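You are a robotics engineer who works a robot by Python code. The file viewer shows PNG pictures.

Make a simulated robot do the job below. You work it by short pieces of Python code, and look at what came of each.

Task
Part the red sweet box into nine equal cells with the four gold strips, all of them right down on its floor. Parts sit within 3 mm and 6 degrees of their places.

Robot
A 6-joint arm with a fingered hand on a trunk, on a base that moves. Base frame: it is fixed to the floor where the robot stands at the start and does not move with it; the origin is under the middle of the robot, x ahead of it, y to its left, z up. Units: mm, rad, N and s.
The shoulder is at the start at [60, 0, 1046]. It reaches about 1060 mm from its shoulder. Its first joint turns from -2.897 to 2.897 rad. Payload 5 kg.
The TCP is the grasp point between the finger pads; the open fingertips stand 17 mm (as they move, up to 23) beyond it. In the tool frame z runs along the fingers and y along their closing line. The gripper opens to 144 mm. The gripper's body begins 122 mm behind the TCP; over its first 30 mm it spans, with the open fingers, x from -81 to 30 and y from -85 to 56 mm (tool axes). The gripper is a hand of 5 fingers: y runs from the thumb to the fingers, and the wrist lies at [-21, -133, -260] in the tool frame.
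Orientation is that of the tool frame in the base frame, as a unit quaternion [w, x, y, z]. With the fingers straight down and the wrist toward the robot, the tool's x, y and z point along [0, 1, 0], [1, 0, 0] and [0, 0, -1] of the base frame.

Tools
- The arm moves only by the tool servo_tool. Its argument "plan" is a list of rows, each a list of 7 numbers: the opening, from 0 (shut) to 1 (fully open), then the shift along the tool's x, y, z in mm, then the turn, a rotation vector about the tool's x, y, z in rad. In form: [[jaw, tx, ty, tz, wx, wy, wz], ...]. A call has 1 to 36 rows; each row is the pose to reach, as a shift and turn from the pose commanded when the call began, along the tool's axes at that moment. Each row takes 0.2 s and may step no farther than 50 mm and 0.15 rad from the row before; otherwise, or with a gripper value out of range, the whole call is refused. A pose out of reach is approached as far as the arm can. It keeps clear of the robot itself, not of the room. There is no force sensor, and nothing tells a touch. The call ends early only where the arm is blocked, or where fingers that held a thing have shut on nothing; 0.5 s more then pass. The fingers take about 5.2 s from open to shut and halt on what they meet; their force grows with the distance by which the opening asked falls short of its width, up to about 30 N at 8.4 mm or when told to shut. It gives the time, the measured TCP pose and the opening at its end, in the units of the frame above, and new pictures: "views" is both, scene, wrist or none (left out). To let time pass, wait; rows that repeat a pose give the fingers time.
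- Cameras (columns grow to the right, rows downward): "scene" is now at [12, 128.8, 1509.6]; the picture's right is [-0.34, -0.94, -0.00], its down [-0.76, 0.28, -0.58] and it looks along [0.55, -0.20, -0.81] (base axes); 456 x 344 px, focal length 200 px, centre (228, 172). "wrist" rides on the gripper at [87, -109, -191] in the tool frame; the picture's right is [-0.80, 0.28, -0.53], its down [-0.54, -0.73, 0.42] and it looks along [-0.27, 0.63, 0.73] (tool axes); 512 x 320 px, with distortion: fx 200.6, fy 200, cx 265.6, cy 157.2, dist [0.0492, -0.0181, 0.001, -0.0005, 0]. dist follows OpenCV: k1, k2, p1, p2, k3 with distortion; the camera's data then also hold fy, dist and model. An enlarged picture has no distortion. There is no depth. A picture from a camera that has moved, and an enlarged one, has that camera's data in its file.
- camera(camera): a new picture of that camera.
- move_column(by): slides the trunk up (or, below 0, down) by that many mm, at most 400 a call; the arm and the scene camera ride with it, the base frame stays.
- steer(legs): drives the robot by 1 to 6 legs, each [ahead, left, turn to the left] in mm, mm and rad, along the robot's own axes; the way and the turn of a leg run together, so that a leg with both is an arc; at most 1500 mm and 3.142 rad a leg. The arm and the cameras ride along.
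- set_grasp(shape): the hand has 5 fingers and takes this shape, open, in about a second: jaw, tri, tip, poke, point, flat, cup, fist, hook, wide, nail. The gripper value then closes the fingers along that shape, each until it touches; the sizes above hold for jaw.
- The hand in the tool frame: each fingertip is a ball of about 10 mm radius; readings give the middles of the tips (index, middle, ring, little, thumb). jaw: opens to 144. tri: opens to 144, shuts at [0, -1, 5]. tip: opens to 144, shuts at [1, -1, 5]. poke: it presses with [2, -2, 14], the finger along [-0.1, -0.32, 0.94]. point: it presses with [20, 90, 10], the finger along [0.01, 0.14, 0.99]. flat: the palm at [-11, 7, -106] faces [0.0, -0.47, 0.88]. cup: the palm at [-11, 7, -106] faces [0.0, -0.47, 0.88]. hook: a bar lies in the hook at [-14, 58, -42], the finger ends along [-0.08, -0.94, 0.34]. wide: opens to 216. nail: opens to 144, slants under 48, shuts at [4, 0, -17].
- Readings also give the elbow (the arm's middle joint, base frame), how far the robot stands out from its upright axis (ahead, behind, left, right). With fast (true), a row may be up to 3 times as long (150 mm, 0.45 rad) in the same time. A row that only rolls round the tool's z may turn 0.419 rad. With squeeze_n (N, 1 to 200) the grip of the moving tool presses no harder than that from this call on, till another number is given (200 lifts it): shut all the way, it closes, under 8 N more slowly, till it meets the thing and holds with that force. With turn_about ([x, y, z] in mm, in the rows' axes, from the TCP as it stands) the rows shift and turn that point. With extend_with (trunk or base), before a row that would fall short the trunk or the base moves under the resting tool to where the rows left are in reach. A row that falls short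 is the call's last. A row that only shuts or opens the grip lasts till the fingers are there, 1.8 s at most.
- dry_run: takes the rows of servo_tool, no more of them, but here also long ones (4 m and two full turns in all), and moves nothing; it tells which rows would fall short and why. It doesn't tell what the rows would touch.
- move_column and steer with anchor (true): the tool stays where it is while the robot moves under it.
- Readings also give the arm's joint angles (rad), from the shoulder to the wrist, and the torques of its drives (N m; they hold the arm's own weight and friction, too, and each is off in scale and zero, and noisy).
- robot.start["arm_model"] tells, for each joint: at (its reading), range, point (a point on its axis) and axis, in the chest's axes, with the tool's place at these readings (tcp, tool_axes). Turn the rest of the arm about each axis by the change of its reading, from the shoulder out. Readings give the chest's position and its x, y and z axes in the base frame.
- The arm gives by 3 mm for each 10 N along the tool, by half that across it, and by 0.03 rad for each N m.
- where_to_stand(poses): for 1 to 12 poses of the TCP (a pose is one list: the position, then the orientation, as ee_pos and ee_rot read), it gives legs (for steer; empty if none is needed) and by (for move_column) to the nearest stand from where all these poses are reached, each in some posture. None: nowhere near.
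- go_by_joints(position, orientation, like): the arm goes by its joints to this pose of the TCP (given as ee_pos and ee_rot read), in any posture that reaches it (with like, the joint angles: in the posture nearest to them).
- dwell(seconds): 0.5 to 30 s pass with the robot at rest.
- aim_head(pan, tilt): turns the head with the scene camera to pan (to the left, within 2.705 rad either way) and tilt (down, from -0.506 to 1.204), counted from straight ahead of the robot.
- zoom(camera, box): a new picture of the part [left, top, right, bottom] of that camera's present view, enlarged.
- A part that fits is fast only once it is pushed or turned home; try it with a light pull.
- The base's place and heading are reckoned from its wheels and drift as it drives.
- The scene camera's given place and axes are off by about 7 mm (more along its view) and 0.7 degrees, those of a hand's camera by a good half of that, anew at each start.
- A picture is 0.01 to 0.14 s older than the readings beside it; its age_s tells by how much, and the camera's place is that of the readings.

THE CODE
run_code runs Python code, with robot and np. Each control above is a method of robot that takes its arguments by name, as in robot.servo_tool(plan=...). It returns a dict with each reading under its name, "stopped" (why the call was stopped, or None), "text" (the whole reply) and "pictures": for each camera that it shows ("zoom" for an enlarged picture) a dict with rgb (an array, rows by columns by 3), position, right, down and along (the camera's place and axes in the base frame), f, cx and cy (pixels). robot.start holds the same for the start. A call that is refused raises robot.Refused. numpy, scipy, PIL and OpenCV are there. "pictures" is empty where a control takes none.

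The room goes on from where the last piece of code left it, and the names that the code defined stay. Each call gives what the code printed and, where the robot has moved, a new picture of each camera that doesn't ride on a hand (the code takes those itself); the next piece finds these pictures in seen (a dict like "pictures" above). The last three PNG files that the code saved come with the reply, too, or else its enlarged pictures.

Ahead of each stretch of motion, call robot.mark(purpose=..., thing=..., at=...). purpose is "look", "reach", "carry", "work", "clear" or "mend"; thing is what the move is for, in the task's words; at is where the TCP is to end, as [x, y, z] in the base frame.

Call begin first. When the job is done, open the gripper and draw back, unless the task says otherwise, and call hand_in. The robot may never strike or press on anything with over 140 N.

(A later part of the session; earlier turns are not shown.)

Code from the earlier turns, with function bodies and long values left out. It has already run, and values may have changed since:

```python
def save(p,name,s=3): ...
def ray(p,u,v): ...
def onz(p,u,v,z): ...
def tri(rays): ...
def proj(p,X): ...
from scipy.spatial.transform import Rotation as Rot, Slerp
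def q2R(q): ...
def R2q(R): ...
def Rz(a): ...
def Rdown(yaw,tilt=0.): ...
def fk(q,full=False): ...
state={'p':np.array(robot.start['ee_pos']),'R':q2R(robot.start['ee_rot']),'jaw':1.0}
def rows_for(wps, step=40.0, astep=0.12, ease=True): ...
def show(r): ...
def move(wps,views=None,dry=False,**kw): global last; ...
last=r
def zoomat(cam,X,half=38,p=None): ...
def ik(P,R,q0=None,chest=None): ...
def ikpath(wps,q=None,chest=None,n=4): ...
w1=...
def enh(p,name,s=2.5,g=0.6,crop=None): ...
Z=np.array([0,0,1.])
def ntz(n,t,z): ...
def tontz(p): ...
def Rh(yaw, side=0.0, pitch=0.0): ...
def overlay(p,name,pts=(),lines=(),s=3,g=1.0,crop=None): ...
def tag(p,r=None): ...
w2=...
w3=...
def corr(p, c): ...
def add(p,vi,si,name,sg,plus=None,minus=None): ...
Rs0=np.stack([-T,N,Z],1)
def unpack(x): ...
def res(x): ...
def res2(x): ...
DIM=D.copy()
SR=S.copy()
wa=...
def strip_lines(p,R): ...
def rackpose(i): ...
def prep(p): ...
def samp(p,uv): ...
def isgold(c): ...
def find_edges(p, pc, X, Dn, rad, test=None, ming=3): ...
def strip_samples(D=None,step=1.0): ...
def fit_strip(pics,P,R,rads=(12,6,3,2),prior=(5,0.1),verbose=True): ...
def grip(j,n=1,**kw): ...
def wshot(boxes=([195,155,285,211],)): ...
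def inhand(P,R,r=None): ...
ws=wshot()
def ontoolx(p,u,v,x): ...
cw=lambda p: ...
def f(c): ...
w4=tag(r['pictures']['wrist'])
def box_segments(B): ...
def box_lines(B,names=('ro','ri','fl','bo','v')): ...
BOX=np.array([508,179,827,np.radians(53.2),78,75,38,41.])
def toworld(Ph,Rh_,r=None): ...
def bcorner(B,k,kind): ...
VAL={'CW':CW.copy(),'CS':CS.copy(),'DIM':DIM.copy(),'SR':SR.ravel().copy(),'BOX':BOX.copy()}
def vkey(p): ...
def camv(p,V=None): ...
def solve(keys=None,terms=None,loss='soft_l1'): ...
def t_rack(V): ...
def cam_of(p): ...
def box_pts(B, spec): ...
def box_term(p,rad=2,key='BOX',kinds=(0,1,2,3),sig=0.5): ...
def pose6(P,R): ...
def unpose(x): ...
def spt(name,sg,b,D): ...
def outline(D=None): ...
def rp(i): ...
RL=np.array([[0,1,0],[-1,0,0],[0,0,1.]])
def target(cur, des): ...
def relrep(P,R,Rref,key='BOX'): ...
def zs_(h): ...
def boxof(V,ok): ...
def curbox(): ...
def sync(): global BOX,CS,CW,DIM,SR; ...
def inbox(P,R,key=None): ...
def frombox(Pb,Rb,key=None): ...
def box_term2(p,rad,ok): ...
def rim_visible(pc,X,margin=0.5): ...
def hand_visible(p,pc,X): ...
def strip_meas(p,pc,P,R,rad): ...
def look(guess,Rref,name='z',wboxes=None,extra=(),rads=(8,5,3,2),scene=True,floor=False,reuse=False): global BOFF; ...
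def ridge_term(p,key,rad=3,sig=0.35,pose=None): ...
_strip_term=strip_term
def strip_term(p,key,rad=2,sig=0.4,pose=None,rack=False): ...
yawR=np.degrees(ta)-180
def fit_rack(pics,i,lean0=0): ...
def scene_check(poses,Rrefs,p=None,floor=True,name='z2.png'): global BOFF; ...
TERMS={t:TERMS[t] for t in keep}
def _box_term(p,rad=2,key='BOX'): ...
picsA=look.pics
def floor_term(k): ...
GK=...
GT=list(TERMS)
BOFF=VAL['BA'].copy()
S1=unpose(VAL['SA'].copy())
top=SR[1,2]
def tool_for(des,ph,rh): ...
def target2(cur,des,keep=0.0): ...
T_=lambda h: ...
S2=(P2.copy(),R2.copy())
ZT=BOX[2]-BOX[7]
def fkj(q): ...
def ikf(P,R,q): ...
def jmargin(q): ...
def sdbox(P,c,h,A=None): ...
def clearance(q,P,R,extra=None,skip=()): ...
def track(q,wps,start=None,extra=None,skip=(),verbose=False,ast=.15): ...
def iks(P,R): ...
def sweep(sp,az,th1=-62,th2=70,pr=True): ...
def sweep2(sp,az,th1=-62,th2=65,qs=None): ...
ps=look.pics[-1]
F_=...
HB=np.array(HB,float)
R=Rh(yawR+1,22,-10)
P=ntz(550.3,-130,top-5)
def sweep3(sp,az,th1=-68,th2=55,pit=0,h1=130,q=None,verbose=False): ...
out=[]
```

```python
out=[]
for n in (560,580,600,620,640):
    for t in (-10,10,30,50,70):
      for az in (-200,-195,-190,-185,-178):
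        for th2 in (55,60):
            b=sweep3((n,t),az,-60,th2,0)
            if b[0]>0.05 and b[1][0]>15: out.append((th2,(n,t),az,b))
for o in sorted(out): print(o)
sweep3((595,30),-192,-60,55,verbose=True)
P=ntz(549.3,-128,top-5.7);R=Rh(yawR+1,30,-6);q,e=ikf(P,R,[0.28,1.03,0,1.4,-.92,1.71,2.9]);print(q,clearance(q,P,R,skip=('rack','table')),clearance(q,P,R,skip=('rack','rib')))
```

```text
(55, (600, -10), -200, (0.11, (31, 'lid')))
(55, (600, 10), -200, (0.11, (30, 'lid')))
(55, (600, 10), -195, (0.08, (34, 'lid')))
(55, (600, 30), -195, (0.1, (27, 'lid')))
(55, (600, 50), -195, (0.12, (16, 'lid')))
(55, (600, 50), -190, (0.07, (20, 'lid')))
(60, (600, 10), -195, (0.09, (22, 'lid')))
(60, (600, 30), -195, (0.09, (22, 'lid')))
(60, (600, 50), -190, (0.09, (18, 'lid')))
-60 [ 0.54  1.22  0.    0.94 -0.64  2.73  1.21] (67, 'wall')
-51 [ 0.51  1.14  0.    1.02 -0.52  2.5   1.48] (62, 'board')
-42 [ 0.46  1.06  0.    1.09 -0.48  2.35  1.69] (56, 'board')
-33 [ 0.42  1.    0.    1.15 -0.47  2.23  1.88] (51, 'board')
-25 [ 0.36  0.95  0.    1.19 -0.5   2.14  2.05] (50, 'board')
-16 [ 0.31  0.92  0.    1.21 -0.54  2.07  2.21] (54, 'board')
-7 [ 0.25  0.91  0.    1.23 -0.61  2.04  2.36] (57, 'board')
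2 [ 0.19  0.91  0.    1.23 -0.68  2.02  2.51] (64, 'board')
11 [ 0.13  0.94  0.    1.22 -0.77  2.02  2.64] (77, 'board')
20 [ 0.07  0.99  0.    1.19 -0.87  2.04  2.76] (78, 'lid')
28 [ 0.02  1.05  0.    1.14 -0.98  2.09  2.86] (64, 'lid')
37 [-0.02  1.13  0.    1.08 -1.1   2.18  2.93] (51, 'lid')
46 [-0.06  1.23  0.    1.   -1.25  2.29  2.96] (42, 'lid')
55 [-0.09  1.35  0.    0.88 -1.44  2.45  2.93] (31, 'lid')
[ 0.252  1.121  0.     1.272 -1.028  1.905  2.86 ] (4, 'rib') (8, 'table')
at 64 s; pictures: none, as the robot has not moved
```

```python
p0=state['p'].copy();Rc=state['R'].copy()
Rg=Rh(yawR+1,30,-6)
wps=[(p0+[0,0,24],Rc,0.088,6),(p0+[0,0,60],Rc,0.088,18)]
wps2=[(ntz(555,110,925),Rh(-160,8,-2),0.088),(ntz(585,-30,915),Rh(-185,22,-6),0.088),(ntz(565,-105,890),Rh(-193,29,-6),0.088,30),(ntz(550,-128,top+42),Rg,0.088,20)]
q,jm,cl=track(np.array(last['joint angles']),wps+wps2+[(ntz(549.3,-128,top+15),Rg)],skip=('box','rack'),verbose=True)
r=move(wps+wps2,dry=True)
if 'every row' in r['text'] and cl[0]>=6:
    r=move(wps)
    robot.mark(purpose='reach', thing='third gold strip', at=list(ntz(549,-128,top-5.7)))
    r=move(wps2,views='both');w=tag(r['pictures']['wrist']);save(w,'w.png',2)
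    wr=[tag(zoomat('wrist',ntz(560,-195,810),60,w))];P4,R4=fit_rack(wr,3,0)
    overlay(camv(wr[0]),'z1.png',[],sum([strip_lines(*rackpose(i)) for i in (2,3)],[]),g=.7,s=2.5)
    S1,S2=scene_check([S1,S2],[RL,RL])
```

```text
[439. 277. 844.] [-0.54  0.78  0.    1.7  -0.77  1.51  2.41] jm 0.59 dq 0.05 (43, 'table')
[439. 277. 880.] [-0.54  0.7   0.    1.72 -0.8   1.58  2.36] jm 0.64 dq 0.07 (79, 'table')
[555. 110. 925.] [-0.1   0.78  0.    1.47 -0.86  1.88  2.44] jm 0.56 dq 0.07 (87, 'table')
[585. -30. 915.] [ 0.12  0.97  0.    1.23 -1.06  2.12  2.58] jm 0.42 dq 0.08 (47, 'board')
[ 565. -105.  890.] [ 0.22  1.01  0.    1.27 -1.09  2.06  2.74] jm 0.27 dq 0.05 (42, 'board')
[ 550. -128.  868.] [ 0.25  1.03  0.    1.32 -1.06  1.97  2.8 ] jm 0.2 dq 0.08 (17, 'rib')
[ 549. -128.  841.] [ 0.25  1.08  0.    1.3  -1.04  1.93  2.84] jm 0.16 dq 0.05 (10, 'rib')
22 every row is in reach
fingertips at the last pose, as now bent (base frame): [[479.0, -271.0, 868.0], [484.0, -250.0, 857.0], [488.0, -228.0, 850.0], [492.0, -202.0, 854.0], [513.0, -271.0, 862.0]]
{'stopped': None, 'clock': 65.4, 'ee_pos': [494.3, 154.8, 879.8], 'ee_rot': [0.012, 0.965, -0.263, 0.007], 'opening': 10.7, 'joint angles': [-0.538, 0.703, 0.0, 1.716, -0.796, 1.585, 2.356], 'joint torques': [-0.35, -29.26, -0.2, -9.04, -0.94, 1.38, 0.09], 'trunk travel left (down, up)': [-585.0, 5.0]}
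err [-1.433  1.147 -0.131] [-0.04   0.426 -0.018]
{'stopped': None, 'clock': 69.6, 'ee_pos': [498.6, -264.9, 866.8], 'ee_rot': [-0.234, -0.605, 0.752, -0.118], 'opening': 10.7, 'joint angles': [0.25, 1.023, 0.0, 1.321, -1.061, 1.972, 2.803], 'joint torques': [0.03, -34.61, -0.34, -8.89, -1.09, 1.14, -0.02], 'trunk travel left (down, up)': [-585.0, 5.0]}
err [ 0.789  1.687 -1.117] [0.182 0.021 0.069]
[(6, 1.52), (135, 0.82)]
[ 547.645 -182.426  825.829] [ 0.095  0.156 -0.2  ]
box [-1.     0.58   0.003] [-0.127 -0.333 -0.297  0.     0.    -0.   ]
0 [23.975  0.212 -5.981] [-0.11  -0.005  0.06 ] 276 0.19
1 [-25.534   0.583  -5.982] [-0.31  -0.002  0.496] 237 0.23
at 70 s; pictures: scene, w.png, z1.png, z2.png
```

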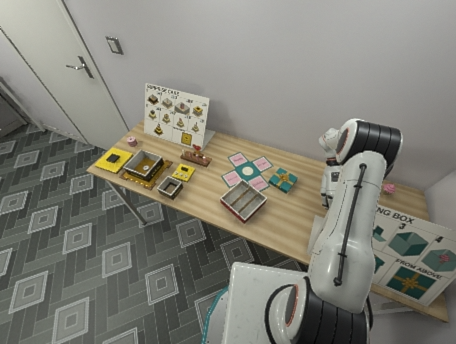

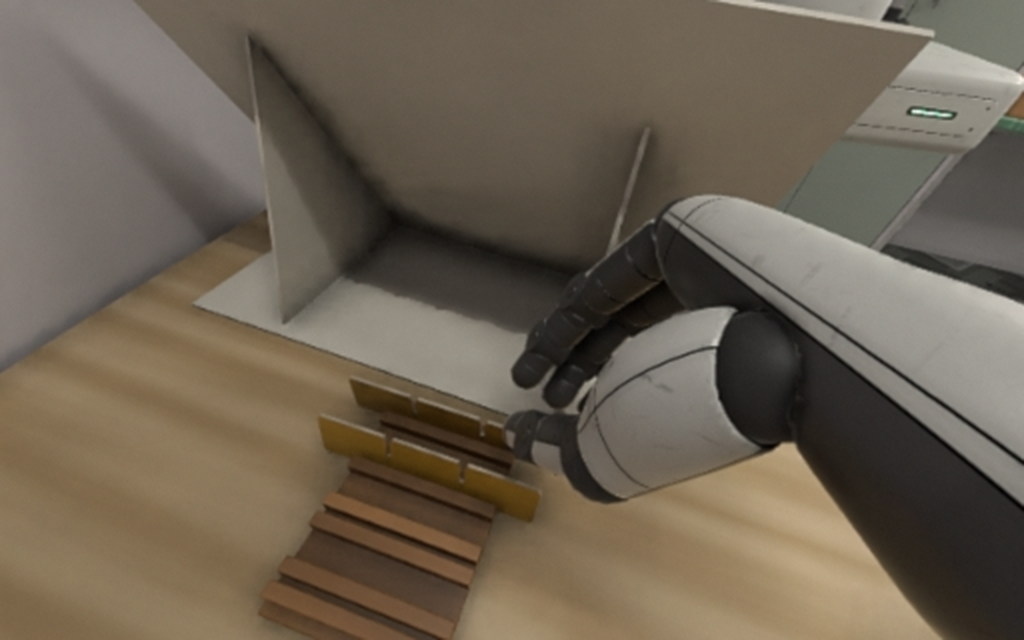

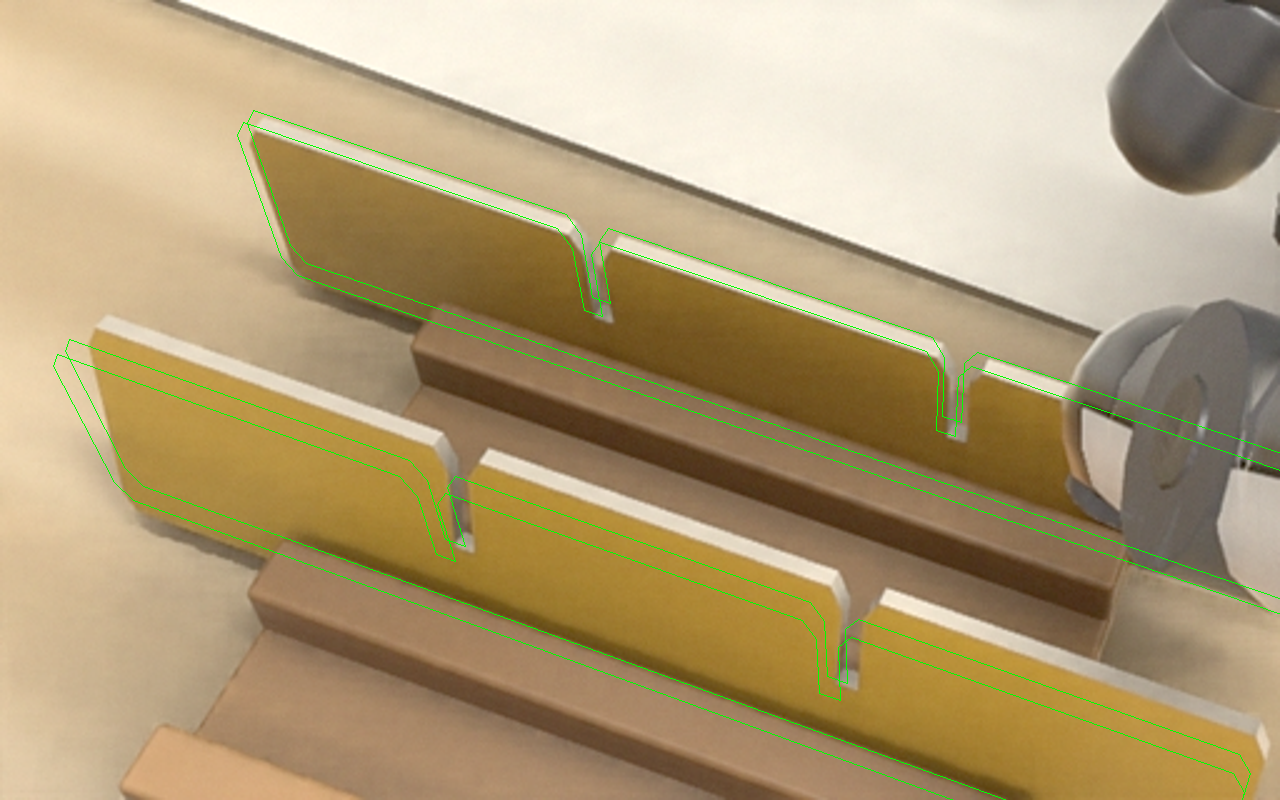

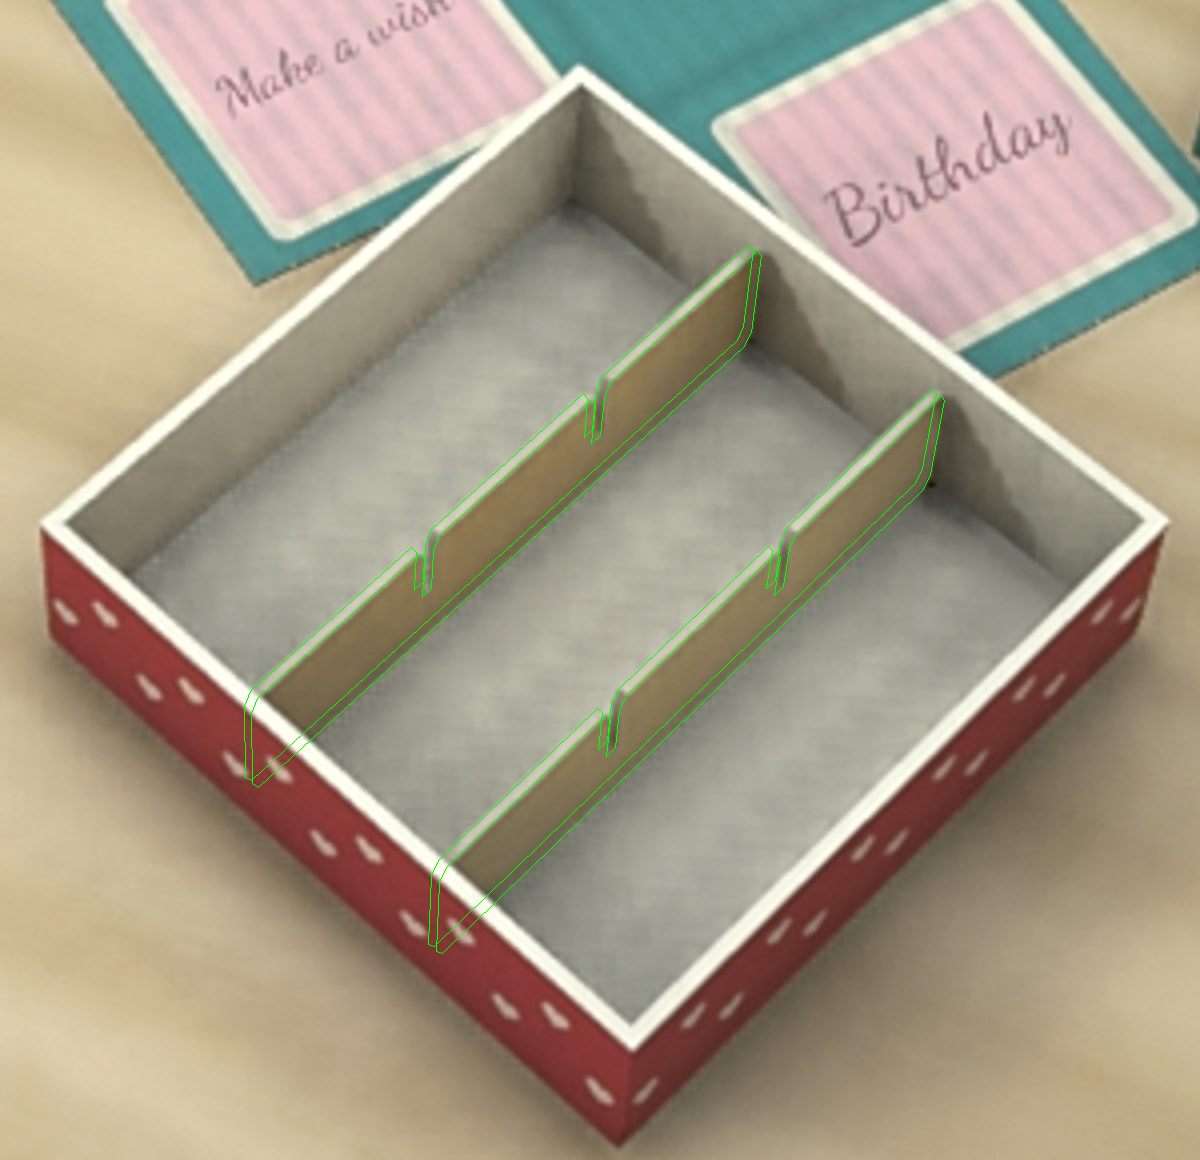

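```python
P3,R3=fit_rack(wr,2,8.5)
tt=-128
wps=[(ntz(546,tt,top+22),Rg,0.088,10),(ntz(546,tt,top+10),Rg,0.088,4),(ntz(549.3,tt,top+4),Rg,0.088,2.5),(ntz(549.3,tt,top-1.5),Rg,0.088,2.5)]
r=move(wps);print(r['fingertips'],tontz(np.array(r['ee_pos'])))
wr=[tag(zoomat('wrist',ntz(565,-180,812),75))];P4,R4=fit_rack(wr,3,0);P3,R3=fit_rack(wr,2,0)
overlay(camv(wr[0]),'z1.png',[],strip_lines(P4,R4)+strip_lines(P3,R3),g=.7,s=3)
```

```text
[(6, 1.56), (157, 0.46)]
[ 578.425 -182.874  825.312] [ 9.194  0.126 -0.134]
{'stopped': None, 'clock': 72.3, 'ee_pos': [497.5, -265.9, 825.1], 'ee_rot': [-0.235, -0.605, 0.751, -0.118], 'opening': 10.7, 'joint angles': [0.25, 1.112, 0.0, 1.279, -1.031, 1.913, 2.855], 'joint torques': [0.33, -35.11, -0.27, -8.44, -0.94, 1.25, -0.03], 'trunk travel left (down, up)': [-585.0, 5.0]}
err [0.365 0.505 0.683] [0.099 0.134 0.125]
[[8.5, 16.8, 5.7], [-16.2, 16.2, 4.7], [-39.3, 16.4, 0.3], [-61.5, 19.5, -16.5], [-0.6, -17.0, 4.0]] [ 549.521 -127.418  825.1  ]
[(6, 0.38), (155, 1.03)]
[ 546.415 -181.923  825.943] [ 0.038  0.045 -0.057]
[(6, 0.36), (157, 0.65)]
[ 582.986 -182.275  825.968] [-0.043  0.036 -0.21 ]
at 72 s; pictures: scene, z1.png
```

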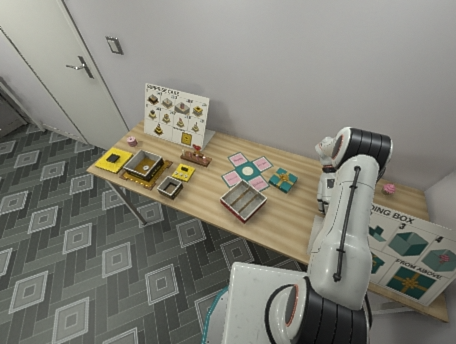

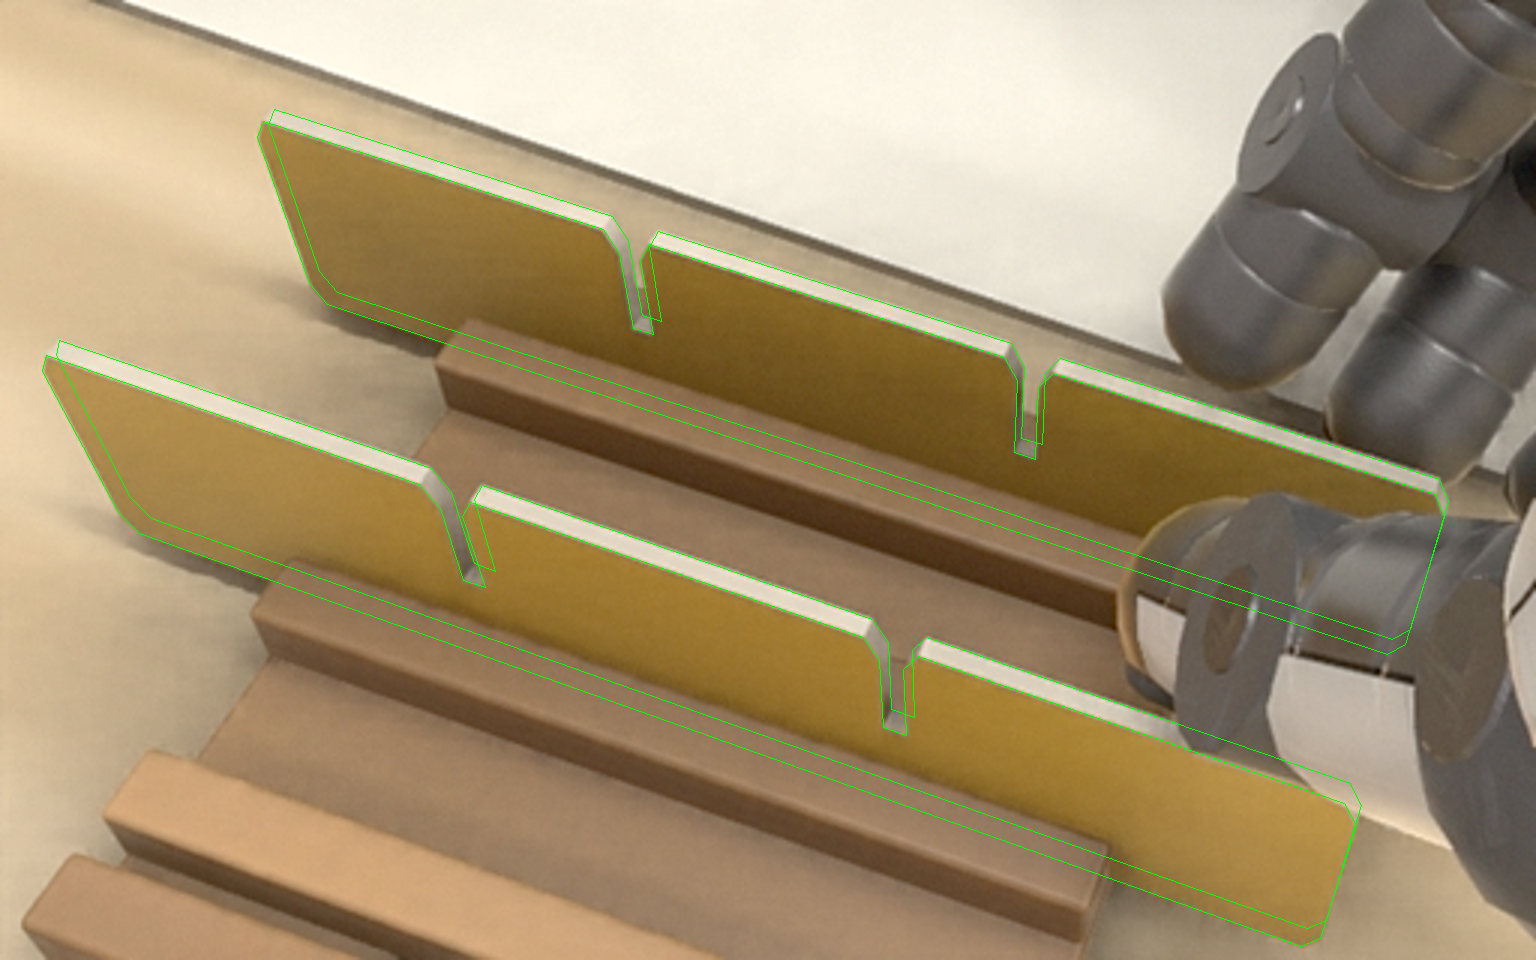

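```python
g=ntz(548.3,tt,top-6)
r=move([(ntz(549,tt,top-3),Rg,0),(ntz(548.6,tt,top-5),Rg,0),(g,Rg,0),(g,Rg,0)],squeeze_n=8);print(r['fingertips'])
wr=[tag(zoomat('wrist',ntz(555,-180,812),70))];P4,R4=fit_rack(wr,3,-4)
overlay(camv(wr[0]),'z1.png',[],strip_lines(P4,R4),g=.7,s=2)
ph,rh=inhand(P4,R4)
if r['fingertips'][0][1]-r['fingertips'][4][1]<23 and not r['stopped']:
    robot.mark(purpose='carry', thing='third gold strip, to stand it on end and turn it over', at=list(ntz(600,20,ZT+130)))
    r=move([(g+ntz(1.5,0,18),Rg,0,6),(g+ntz(10,5,62),Rg,0,20)],squeeze_n=6);print(r['fingertips'])
    WB=[[150,150,290,237]]
    wh=wshot(WB);P4,R4=fit_strip(wh,*toworld(ph,rh),rads=(16,12,8,5,3,2))
    ph,rh=inhand(P4,R4);print(ph,tontz(P4),np.degrees(Rot.from_matrix(Rs0.T@R4).as_rotvec()))
    overlay(camv(wh[0]),'z2.png',[],strip_lines(P4,R4),g=.7,s=3)
```

```text
{'stopped': None, 'clock': 73.5, 'ee_pos': [496.7, -265.3, 818.7], 'ee_rot': [-0.235, -0.605, 0.752, -0.118], 'opening': 0.0, 'joint angles': [0.25, 1.121, 0.0, 1.276, -1.028, 1.906, 2.861], 'joint torques': [0.2, -34.45, -0.3, -8.05, -0.77, 1.13, -0.08], 'trunk travel left (down, up)': [-585.0, 5.0]}
err [ 0.531  0.845 -1.217] [0.112 0.107 0.055]
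[[9.1, 9.5, 6.4], [-16.4, 9.7, 5.5], [-38.6, 5.3, -0.4], [-61.8, 8.2, -17.2], [-0.7, -8.7, 4.0]]
[(6, 6.7), (145, 0.94)]
[ 549.479 -181.923  826.534] [-3.429 -0.628 -0.064]
{'stopped': None, 'clock': 75.4, 'ee_pos': [508.3, -262.7, 880.5], 'ee_rot': [-0.236, -0.605, 0.751, -0.117], 'opening': 0.4, 'joint angles': [0.243, 1.019, 0.0, 1.29, -1.084, 2.023, 2.768], 'joint torques': [0.4, -34.56, -0.29, -9.61, -1.11, 1.24, -0.07], 'trunk travel left (down, up)': [-585.0, 5.0]}
err [ 1.175  1.217 -1.417] [0.116 0.29  0.084]
[[8.8, 9.8, 4.7], [-16.4, 9.7, 5.5], [-38.6, 5.3, -0.4], [-61.8, 8.2, -17.2], [0.2, -10.4, 3.6]]
n [194] med 0.06 shift [-0.052  1.861 -1.829] rot [-0.331  0.004  2.958]
[50.584 -0.976 22.143] [ 561.798 -176.362  886.431] [-3.954 -0.576  2.919]
at 75 s; pictures: scene, z1.png, z2.png
```

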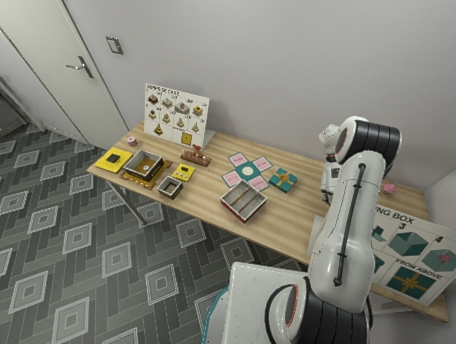

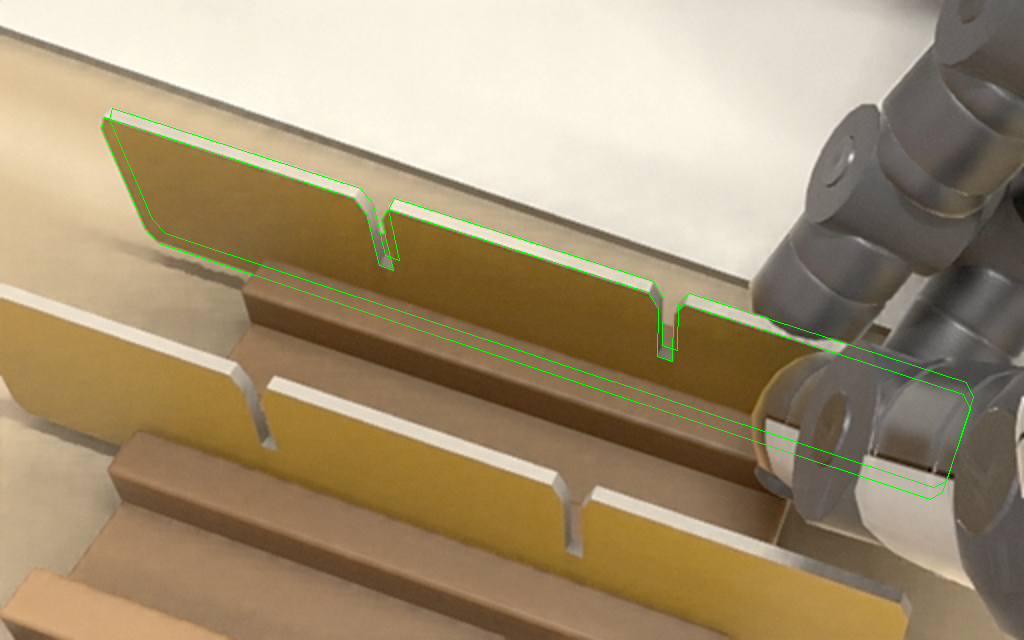

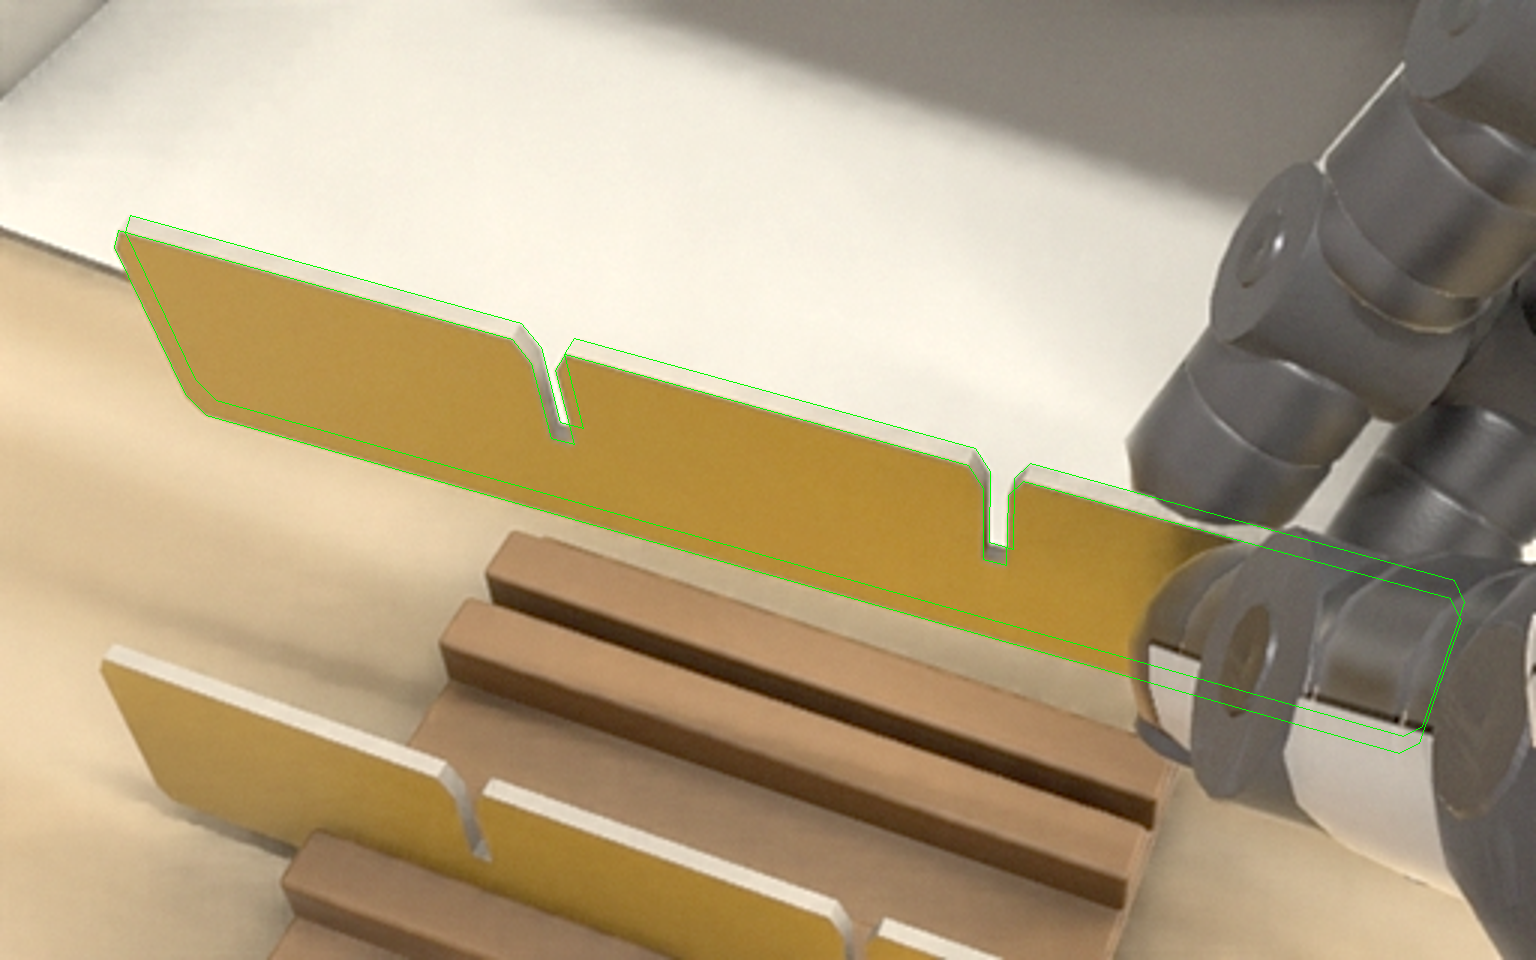

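```python
def tcp_cam(p):
    # TCP pose from the wrist camera's reading (less noisy than ee_pos)
    A=np.stack([p['right'],p['down'],p['along']],1);R=A@CAMR.T;U,_,Vt=np.linalg.svd(R);R=U@Vt;return np.array(p['position'])-R@CAMP,R
allw=[w1,w2,w3,wa,w4,wr[0],wh[0],picsA[0],look.pics[0],ws[0],w]
CAMP=np.mean([p['R'].T@(p['position']-p['P']) for p in allw],0);CAMR=Rot.from_matrix([p['R'].T@np.stack([p['right'],p['down'],p['along']],1) for p in allw]).mean().as_matrix()
print(CAMP,np.std([p['R'].T@(p['position']-p['P']) for p in allw],0))
def Rstand(az,lean=0):
    y=Rz(np.radians(az))[:,0];R=np.stack([-Z,-y,np.cross(Z,y)],1)
    return Rot.from_rotvec(np.cross(Z,-y)*np.radians(lean)).as_matrix()@R
def standpose(sp,az,h=0,lean=0):
    R=Rstand(az,lean);return ntz(*sp,ZT+h)-R@np.array([DIM[0]/2,0,-DIM[1]/2]),R
def held_pts(ph,rh): return ph+np.array([[a,0,h] for a in np.linspace(-74,74,9) for h in (0,-36)])@rh.T
SP=(600,25);AZ=-194
pt,Rt=target((P4,R4),standpose(SP,AZ,6,.2));print(tontz(pt),np.degrees(Rot.from_matrix(Rh(AZ,-60).T@Rt).as_rotvec()))
Rc=state['R'];rv=Rot.from_matrix(Rc.T@Rt).as_rotvec();Ri=lambda s:Rc@Rot.from_rotvec(rv*s).as_matrix()
wps=[(ntz(580,-75,925),Ri(.25),0),(ntz(595,-20,940),Ri(.6),0),(pt+[0,0,8],Ri(.92),0),(pt,Rt,0,4)]
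q,jm,cl=track(np.array(last['joint angles']),wps,extra=held_pts(ph,rh),verbose=True)
sw=[(ntz(SP[0],SP[1]-12+24*s,ZT+130-52*np.clip(2*s-1,0,1)),Rh(AZ,-60+115*s),0) for s in np.linspace(0,1,7)[1:]]
track(q,sw,verbose=True)
r=move(wps+sw,dry=True,astep=.145)
```

```text
[  87.212 -108.963 -191.005] [0.453 0.972 0.9  ]
[600.228  11.159 918.208] [-2.811 -0.645  0.788]
[580. -75. 925.] [ 0.31  0.94  0.    1.19 -0.92  2.17  2.37] jm 0.36 dq 0.14 (21, 'rack')
[595. -20. 940.] [ 0.43  1.01  0.    1.05 -0.73  2.41  1.85] jm 0.45 dq 0.14 (2, 'rack')
[600.  11. 926.] [ 0.53  1.21  0.    0.89 -0.79  2.83  1.22] jm 0.03 dq 0.2 (10, 'table')
[600.  11. 918.] [ 0.56  1.28  0.    0.83 -1.11  3.22  0.77] jm -1 dq 0.46 (5, 'table')
[600.  17. 915.] [ 0.48  1.06  0.    1.08 -1.89  3.95  0.32] jm -1.08 dq 0.42 (58, 'board')
[600.  21. 915.] [ 0.36  0.95  0.    1.18 -2.19  4.16  0.43] jm -1.3 dq 0.11 (52, 'board')
[600.  25. 915.] [ 0.23  0.92  0.    1.2  -2.41  4.24  0.67] jm -1.38 dq 0.09 (56, 'board')
[600.  29. 897.] [ 0.1   1.    0.    1.16 -2.59  4.22  0.97] jm -1.39 dq 0.11 (70, 'board')
[600.  33. 880.] [-0.01  1.16  0.    1.03 -2.67  4.07  1.33] jm -1.33 dq 0.12 (48, 'lid')
[600.  37. 863.] [-0.09  1.41  0.    0.77 -2.56  3.7   1.79] jm -1.11 dq 0.18 (23, 'lid')
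31 would fall short: row 13 (row 13: joint 5 at its end (1 is at the shoulder); short by 4.0 mm and 0.07 rad; another posture of the arm reaches the last pose; with extend_with the robot looks for a place from which the rows are in reach)
fingertips at the last pose, as now bent (base frame): [[578.0, -126.0, 866.0], [580.0, -112.0, 846.0], [589.0, -96.0, 830.0], [593.0, -70.0, 821.0], [598.0, -125.0, 859.0]]
at 75 s; pictures: scene
```

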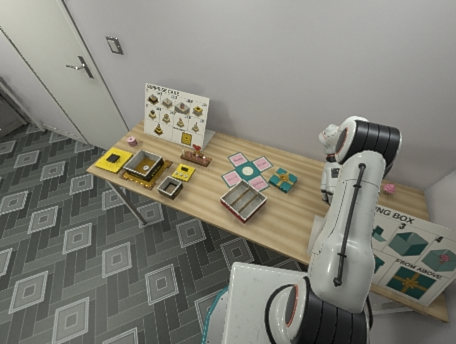

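```python
def flip_plan(sp,az,cur,daz=3,th2=55):
    pt,Rt=target(cur,standpose(sp,az,0,.2))
    x0=Rz(np.radians(az))[:,1];c=ntz(*sp,0)
    ths=np.linspace(-60,th2,9)[1:]
    sw=[(c+x0*(12-22*(th+60)/(th2+60))+Z*(pt[2]-(pt[2]-ZT-80)*np.clip(th/th2,0,1)),Rh(az+daz*(th+60)/(th2+60),th),0) for th in ths]
    return pt,Rt,sw
out=[]
for n in (560,575,590,605):
  for t in (10,30,50,70,90):
    for az in (-204,-201,-198,-195,-192):
        pt,Rt,sw=flip_plan((n,t),az,(P4,R4))
        q,e=ikf(pt+[0,0,7],Rt,[.5,1.2,0,.9,-.6,2.6,1.2]);j0=jmargin(q) if e<1 else -1
        if j0<.04: continue
        q,jm,cl=track(q,[(pt,Rt)]+sw,skip=('table',),ast=.3)
        if jm>.04 and cl[0]>14: print((n,t),az,round(j0,2),round(jm,2),cl)
```

```text
(590, 10) -204 0.28 0.08 (32, 'lid')
(590, 10) -201 0.18 0.06 (34, 'lid')
(590, 10) -198 0.05 0.05 (36, 'lid')
(590, 30) -201 0.26 0.07 (24, 'lid')
(590, 30) -198 0.14 0.06 (26, 'lid')
(590, 50) -195 0.1 0.06 (15, 'lid')
(590, 90) -192 0.13 0.08 (15, 'lid')
(605, 10) -201 0.06 0.08 (29, 'lid')
at 75 s; pictures: none, as the robot has not moved
```

```python
SP=(593,25);AZ=-200.5
des=standpose(SP,AZ,7,.2)
pt,Rt=target((P4,R4),des)
Rc=state['R'];rv=Rot.from_matrix(Rc.T@Rt).as_rotvec();Ri=lambda s:Rc@Rot.from_rotvec(rv*s).as_matrix()
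wps=[(ntz(578,-65,922),Ri(.2),0),(ntz(590,-5,945),Ri(.55),0),(pt+ntz(0,5,14),Ri(.9),0),(pt,Rt,0,5)]
q,jm,cl=track(np.array(last['joint angles']),wps,extra=held_pts(ph,rh),verbose=True,skip=('table',))
sw=flip_plan(SP,AZ,(P4,R4))[2]
r=move(wps+sw,dry=True,astep=.145)
if 'every row' in r['text'] and cl[0]>10:
    r=move(wps);print(r['fingertips'])
    wh=wshot(WB);P4,R4=fit_strip(wh,*des,rads=(12,8,5,3,2))
    def footrep(P,R): return tontz(P+R@[DIM[0]/2,0,-DIM[1]/2])-[0,0,ZT],np.degrees(Rot.from_matrix(Rstand(AZ).T@R).as_rotvec())
    print(footrep(P4,R4))
    zs=tag(zoomat('scene',ntz(*SP,850),38))
    overlay(camv(wh[0]),'z1.png',[],strip_lines(P4,R4),g=.7,s=2);overlay(camv(zs),'z2.png',[],strip_lines(P4,R4),g=.7,s=3)
```

```text
[578. -65. 922.] [ 0.27  0.94  0.    1.22 -0.92  2.13  2.49] jm 0.33 dq 0.09 (25, 'rack')
[590.  -5. 945.] [ 0.4   0.93  0.    1.16 -0.62  2.26  2.06] jm 0.6 dq 0.11 (10, 'rack')
[592.  16. 933.] [ 0.55  1.09  0.    1.08 -0.47  2.51  1.53] jm 0.36 dq 0.15 (35, 'rack')
[592.  11. 919.] [ 0.6   1.19  0.    1.01 -0.53  2.66  1.31] jm 0.2 dq 0.12 (51, 'board')
30 every row is in reach
fingertips at the last pose, as now bent (base frame): [[571.0, -126.0, 868.0], [574.0, -112.0, 848.0], [584.0, -97.0, 832.0], [589.0, -71.0, 823.0], [591.0, -126.0, 861.0]]
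at 75 s; pictures: scene
```

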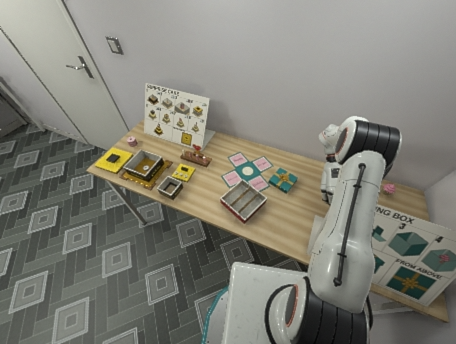

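```python
wps=[(ntz(578,-60,922),Ri(.15),0),(ntz(590,5,945),Ri(.45),0),(pt+ntz(0,7,14),Ri(.88),0),(pt,Rt,0,5)]
q,jm,cl=track(np.array(last['joint angles']),wps,extra=held_pts(ph,rh),verbose=True,skip=('table',))
def footrep(P,R): return tontz(P+R@[DIM[0]/2,0,-DIM[1]/2])-[0,0,ZT],np.degrees(Rot.from_matrix(Rstand(AZ).T@R).as_rotvec())
if cl[0]>18:
    r=move(wps);print(r['fingertips'])
    wh=wshot(WB);P4,R4=fit_strip(wh,*des,rads=(12,8,5,3,2))
    print(footrep(P4,R4))
    zs=tag(zoomat('scene',ntz(*SP,850),38))
    overlay(camv(wh[0]),'z1.png',[],strip_lines(P4,R4),g=.7,s=2);overlay(camv(zs),'z2.png',[],strip_lines(P4,R4),g=.7,s=3)
```

```text
[578. -60. 922.] [ 0.23  0.95  0.    1.21 -0.96  2.15  2.55] jm 0.34 dq 0.11 (30, 'rack')
[590.   5. 945.] [ 0.32  0.91  0.    1.17 -0.68  2.23  2.21] jm 0.54 dq 0.08 (17, 'rack')
[592.  18. 933.] [ 0.54  1.07  0.    1.09 -0.46  2.48  1.58] jm 0.39 dq 0.15 (35, 'rack')
[592.  11. 919.] [ 0.6   1.19  0.    1.01 -0.53  2.66  1.31] jm 0.2 dq 0.14 (51, 'board')
at 75 s; pictures: none, as the robot has not moved
```

```python
wps=[(ntz(578,-60,930),Ri(.15),0),(ntz(590,5,952),Ri(.45),0),(pt+ntz(0,7,14),Ri(.88),0),(pt,Rt,0,5)]
q,jm,cl=track(np.array(last['joint angles']),wps,extra=held_pts(ph,rh),verbose=True,skip=('table',))
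if cl[0]>15:
    r=move(wps);print(r['fingertips'])
    wh=wshot(WB);P4,R4=fit_strip(wh,*des,rads=(12,8,5,3,2))
    print(footrep(P4,R4))
    zs=tag(zoomat('scene',ntz(*SP,850),38))
    overlay(camv(wh[0]),'z1.png',[],strip_lines(P4,R4),g=.7,s=2);overlay(camv(zs),'z2.png',[],strip_lines(P4,R4),g=.7,s=3)
```

```text
[578. -60. 930.] [ 0.23  0.94  0.    1.21 -0.98  2.17  2.53] jm 0.31 dq 0.08 (31, 'rack')
[590.   5. 952.] [ 0.32  0.9   0.    1.17 -0.69  2.25  2.2 ] jm 0.55 dq 0.08 (24, 'rack')
[592.  18. 933.] [ 0.54  1.07  0.    1.09 -0.46  2.48  1.58] jm 0.39 dq 0.15 (38, 'board')
[592.  11. 919.] [ 0.6   1.19  0.    1.01 -0.53  2.66  1.31] jm 0.2 dq 0.14 (51, 'board')
{'stopped': None, 'clock': 79.3, 'ee_pos': [575.0, -141.8, 916.9], 'ee_rot': [0.4, -0.496, 0.707, 0.308], 'opening': 0.4, 'joint angles': [0.597, 1.185, 0.0, 1.023, -0.508, 2.635, 1.335], 'joint torques': [-0.2, -37.31, -0.29, -9.56, 1.5, 2.25, 0.22], 'trunk travel left (down, up)': [-585.0, 5.0]}
err [ 0.768  1.183 -2.308] [-0.04   0.162 -0.15 ]
[[8.8, 9.8, 4.7], [-16.4, 9.7, 5.5], [-38.6, 5.3, -0.4], [-61.8, 8.2, -17.2], [0.2, -10.4, 3.6]]
n [182] med 0.08 shift [ 3.785 -0.4    0.651] rot [ 0.565 -0.669  0.075]
(array([592.713,  23.501,   3.011]), array([ 0.564, -0.67 , -0.125]))
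at 79 s; pictures: scene, z1.png, z2.png
```

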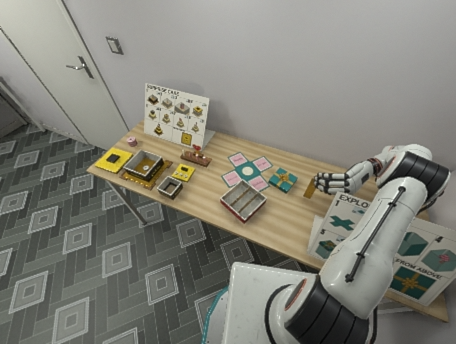

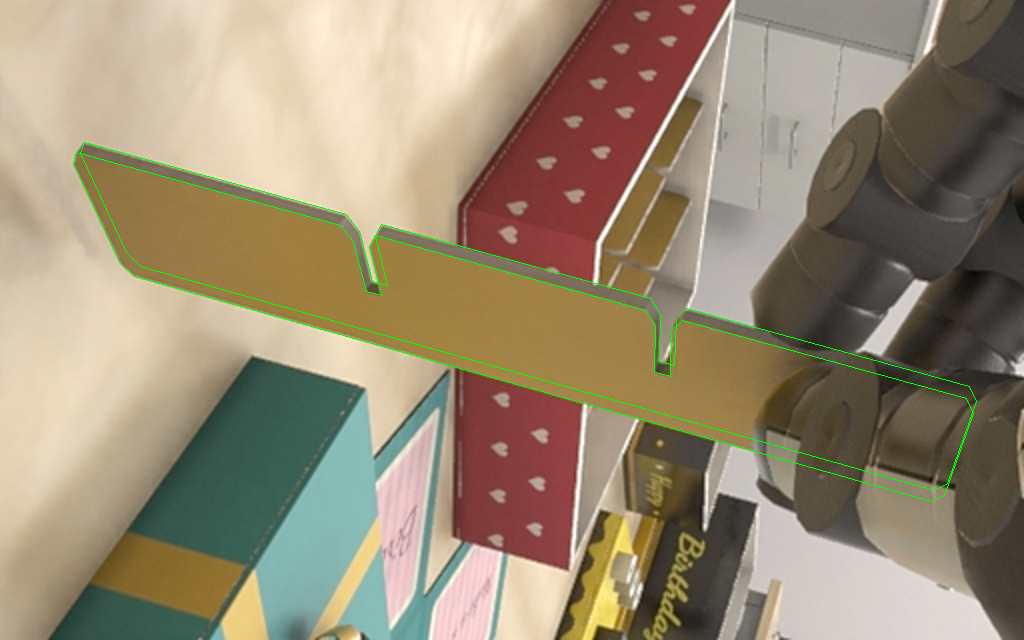

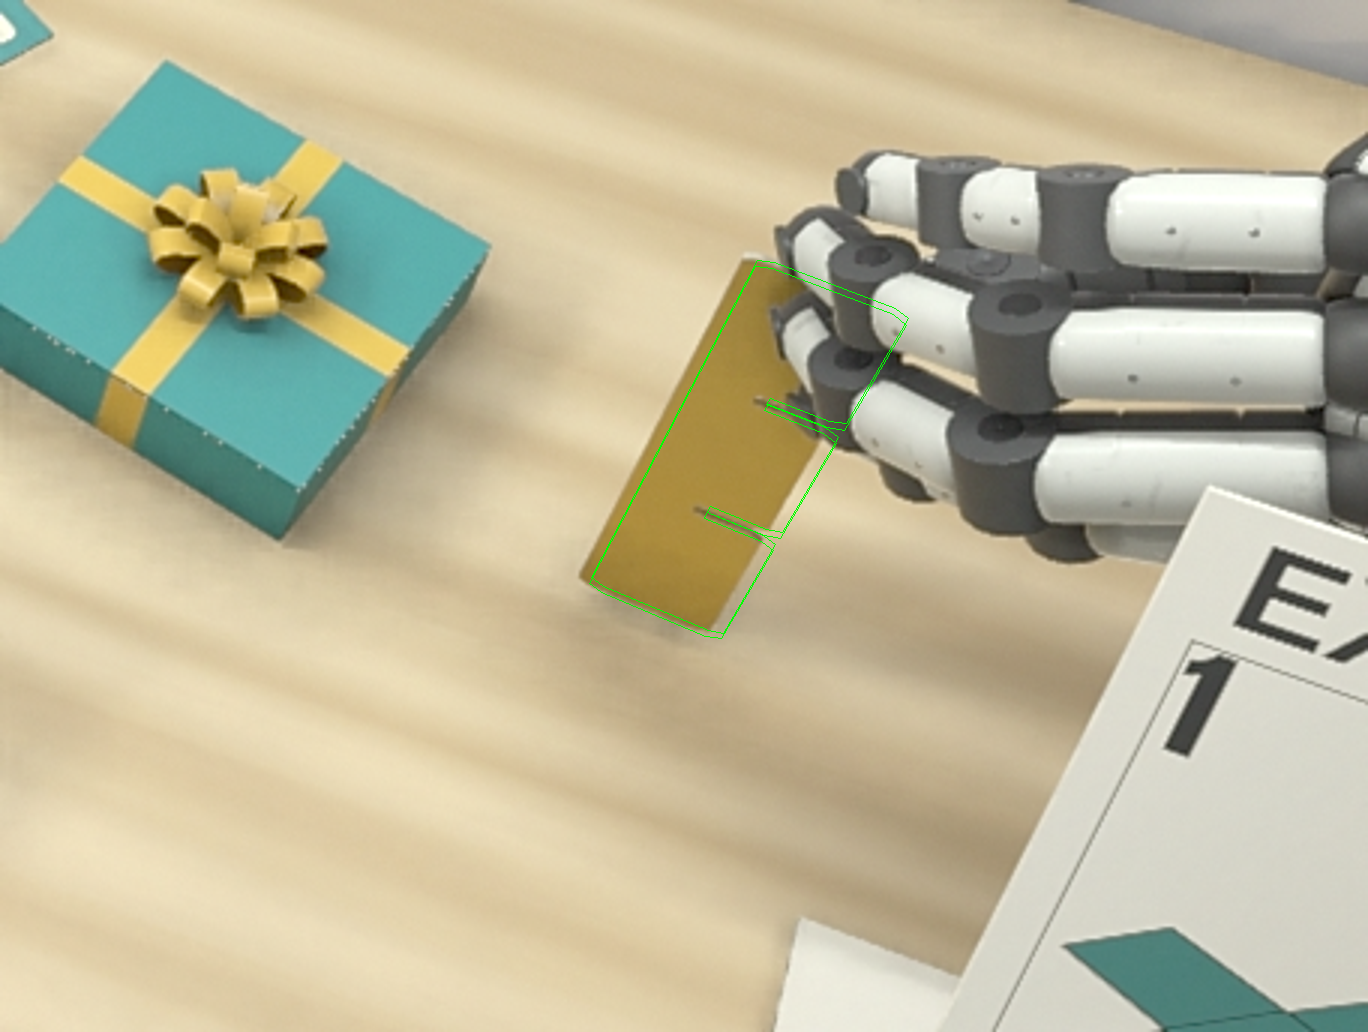

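```python
wbx=tag(zoomat('wrist',BOX[:3]-[0,0,15],55))
VAL['H4']=pose6(P4,R4)
TERMS['h4w']=strip_term(wh[0],'H4',2)
VAL['H4']=pose6(P4+ntz(0,3.3,0),R4);solve(['H4'],['h4w']) if False else None
VAL['t4']=VAL['H4'].copy();TERMS['t4']=_strip_term(zs,'t4',3);solve(['t4'],['t4']);VAL['H4']=VAL['t4'].copy()
TERMS['h4s']=_strip_term(zs,'H4',1.5);VAL['H4']=pose6(P4,R4)
VAL['BC']=BOFF.copy();zbx=zoomat('scene',BOX[:3],38)
TERMS['Cb0']=box_term2(zbx,3,'BC')
GK2=GK+['H4','BC']+list({vkey(p) for p in (wh[0],zs,zbx)}-set(GK));GT2=GT+['h4w','h4s','Cb0']
sd=solve(GK2,GT2);sync()
TERMS['Cb1']=box_term2(wbx,3,'BC');GT2+=['Cb1']
sd=solve(GK2,GT2);BOFF=VAL['BC'].copy();sync()
for k in ('CW','CS','DIM','BOX','BA','BC'): print(k,VAL[k],sd[k])
print(SR);print({t:(len(TERMS[t](VAL)),round(float(np.sqrt(np.mean(TERMS[t](VAL)**2))),2)) for t in ['tips','stips','h4w','h4s','Cb0','Cb1']})
print([(k,VAL[k].round(4)) for k in GK2 if k[0] in 'ws'])
ZT=BOX[2]-BOX[7];top=SR[2,2];P4,R4=unpose(VAL['H4'].copy());print(ZT,footrep(P4,R4))
overlay(camv(wbx),'z1.png',[],box_lines(BOX,('ro','bo','v')),g=.7,s=2)
```

```text
CW [-6.053 -1.916  4.217 -0.007  0.011 -0.002] [0.508 0.441 0.654 0.001 0.001 0.001]
CS [-1.327  3.248  4.306 -0.004 -0.006  0.007] [1.093 0.874 1.595 0.001 0.001 0.001]
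DIM [148.434  35.912   2.127  49.889   2.64   18.359   2.945   1.688   3.652   3.808] [0.254 0.077 0.033 0.086 0.013 0.15  0.032 0.033 0.095 0.124]
BOX [509.73  174.987 826.307   0.93   78.021  74.816  41.891  43.553] [0.486 0.476 0.695 0.001 0.135 0.13  0.111 0.118]
BA [-0.647  0.487  0.002] [0.059 0.06  0.001]
BC [-1.236 -0.637  0.002] [0.812 0.95  0.001]
[[ 654.777 -184.214  824.271   -0.001   -0.002]
 [ 618.87  -184.076  824.247   -0.      -0.002]
 [ 582.964 -184.013  824.271    0.001   -0.002]
 [ 547.056 -183.933  824.284    0.001   -0.002]]
{'tips': (3, 1.64), 'stips': (4, 0.33), 'h4w': (182, 0.61), 'h4s': (162, 0.3), 'Cb0': (299, 0.27), 'Cb1': (136, 1.28)}
[('s[  21.3  167.2 1643.7]', array([ 0.148,  0.417, -0.074, -0.   ,  0.   ,  0.   ])), ('s[  21.6  167.4 1643.7]', array([-0.547,  0.365,  0.373, -0.   , -0.001,  0.   ])), ('w[ 660.6  233.4 1072.2]', array([-0.385,  0.229,  0.277, -0.001, -0.002,  0.001])), ('w[ 669.1 -462.4 1014.5]', array([-0.036, -0.429, -0.428, -0.001,  0.001, -0.001])), ('s[  22.1  166.8 1643.8]', array([ 0.065, -0.071,  0.098,  0.   , -0.   , -0.   ])), ('s[  18.7  167.3 1643.7]', array([ 0.04 , -0.287,  0.247,  0.   ,  0.   ,  0.   ])), ('w[ 657.6  237.9 1011.2]', array([ 0.139,  0.073,  0.332, -0.001, -0.   ,  0.   ])), ('w[ 604.8 -203.3 1331.8]', array([-0.078, -0.032,  0.116, -0.   , -0.   ,  0.001])), ('s[  21.7  170.1 1643.4]', array([-0.05 , -0.009, -0.441,  0.   , -0.   , -0.   ])), ('w[ 666.3 -465.3 1075.2]', array([-0.516, -0.41 ,  0.351, -0.   ,  0.001, -0.001])), ('s[  22.2  166.8 1643.8]', array([-0.031, -0.299,  0.31 , -0.   ,  0.   ,  0.   ])), ('w[ 697.8 -283.5 1211.3]', array([-0.326,  0.656, -0.614,  0.001, -0.001, -0.001])), ('s[  22.   166.9 1643.8]', array([ 0.322,  0.015, -0.46 , -0.   ,  0.001, -0.   ])), ('w[ 611.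  -375.2  930.9]', array([ 0.522,  0.22 ,  0.005, -0.   ,  0.001,  0.   ]))]
782.7542490655168 (array([592.513,  25.398,   4.99 ]), array([ 0.605, -0.68 , -0.164]))
at 79 s; pictures: z1.png
```

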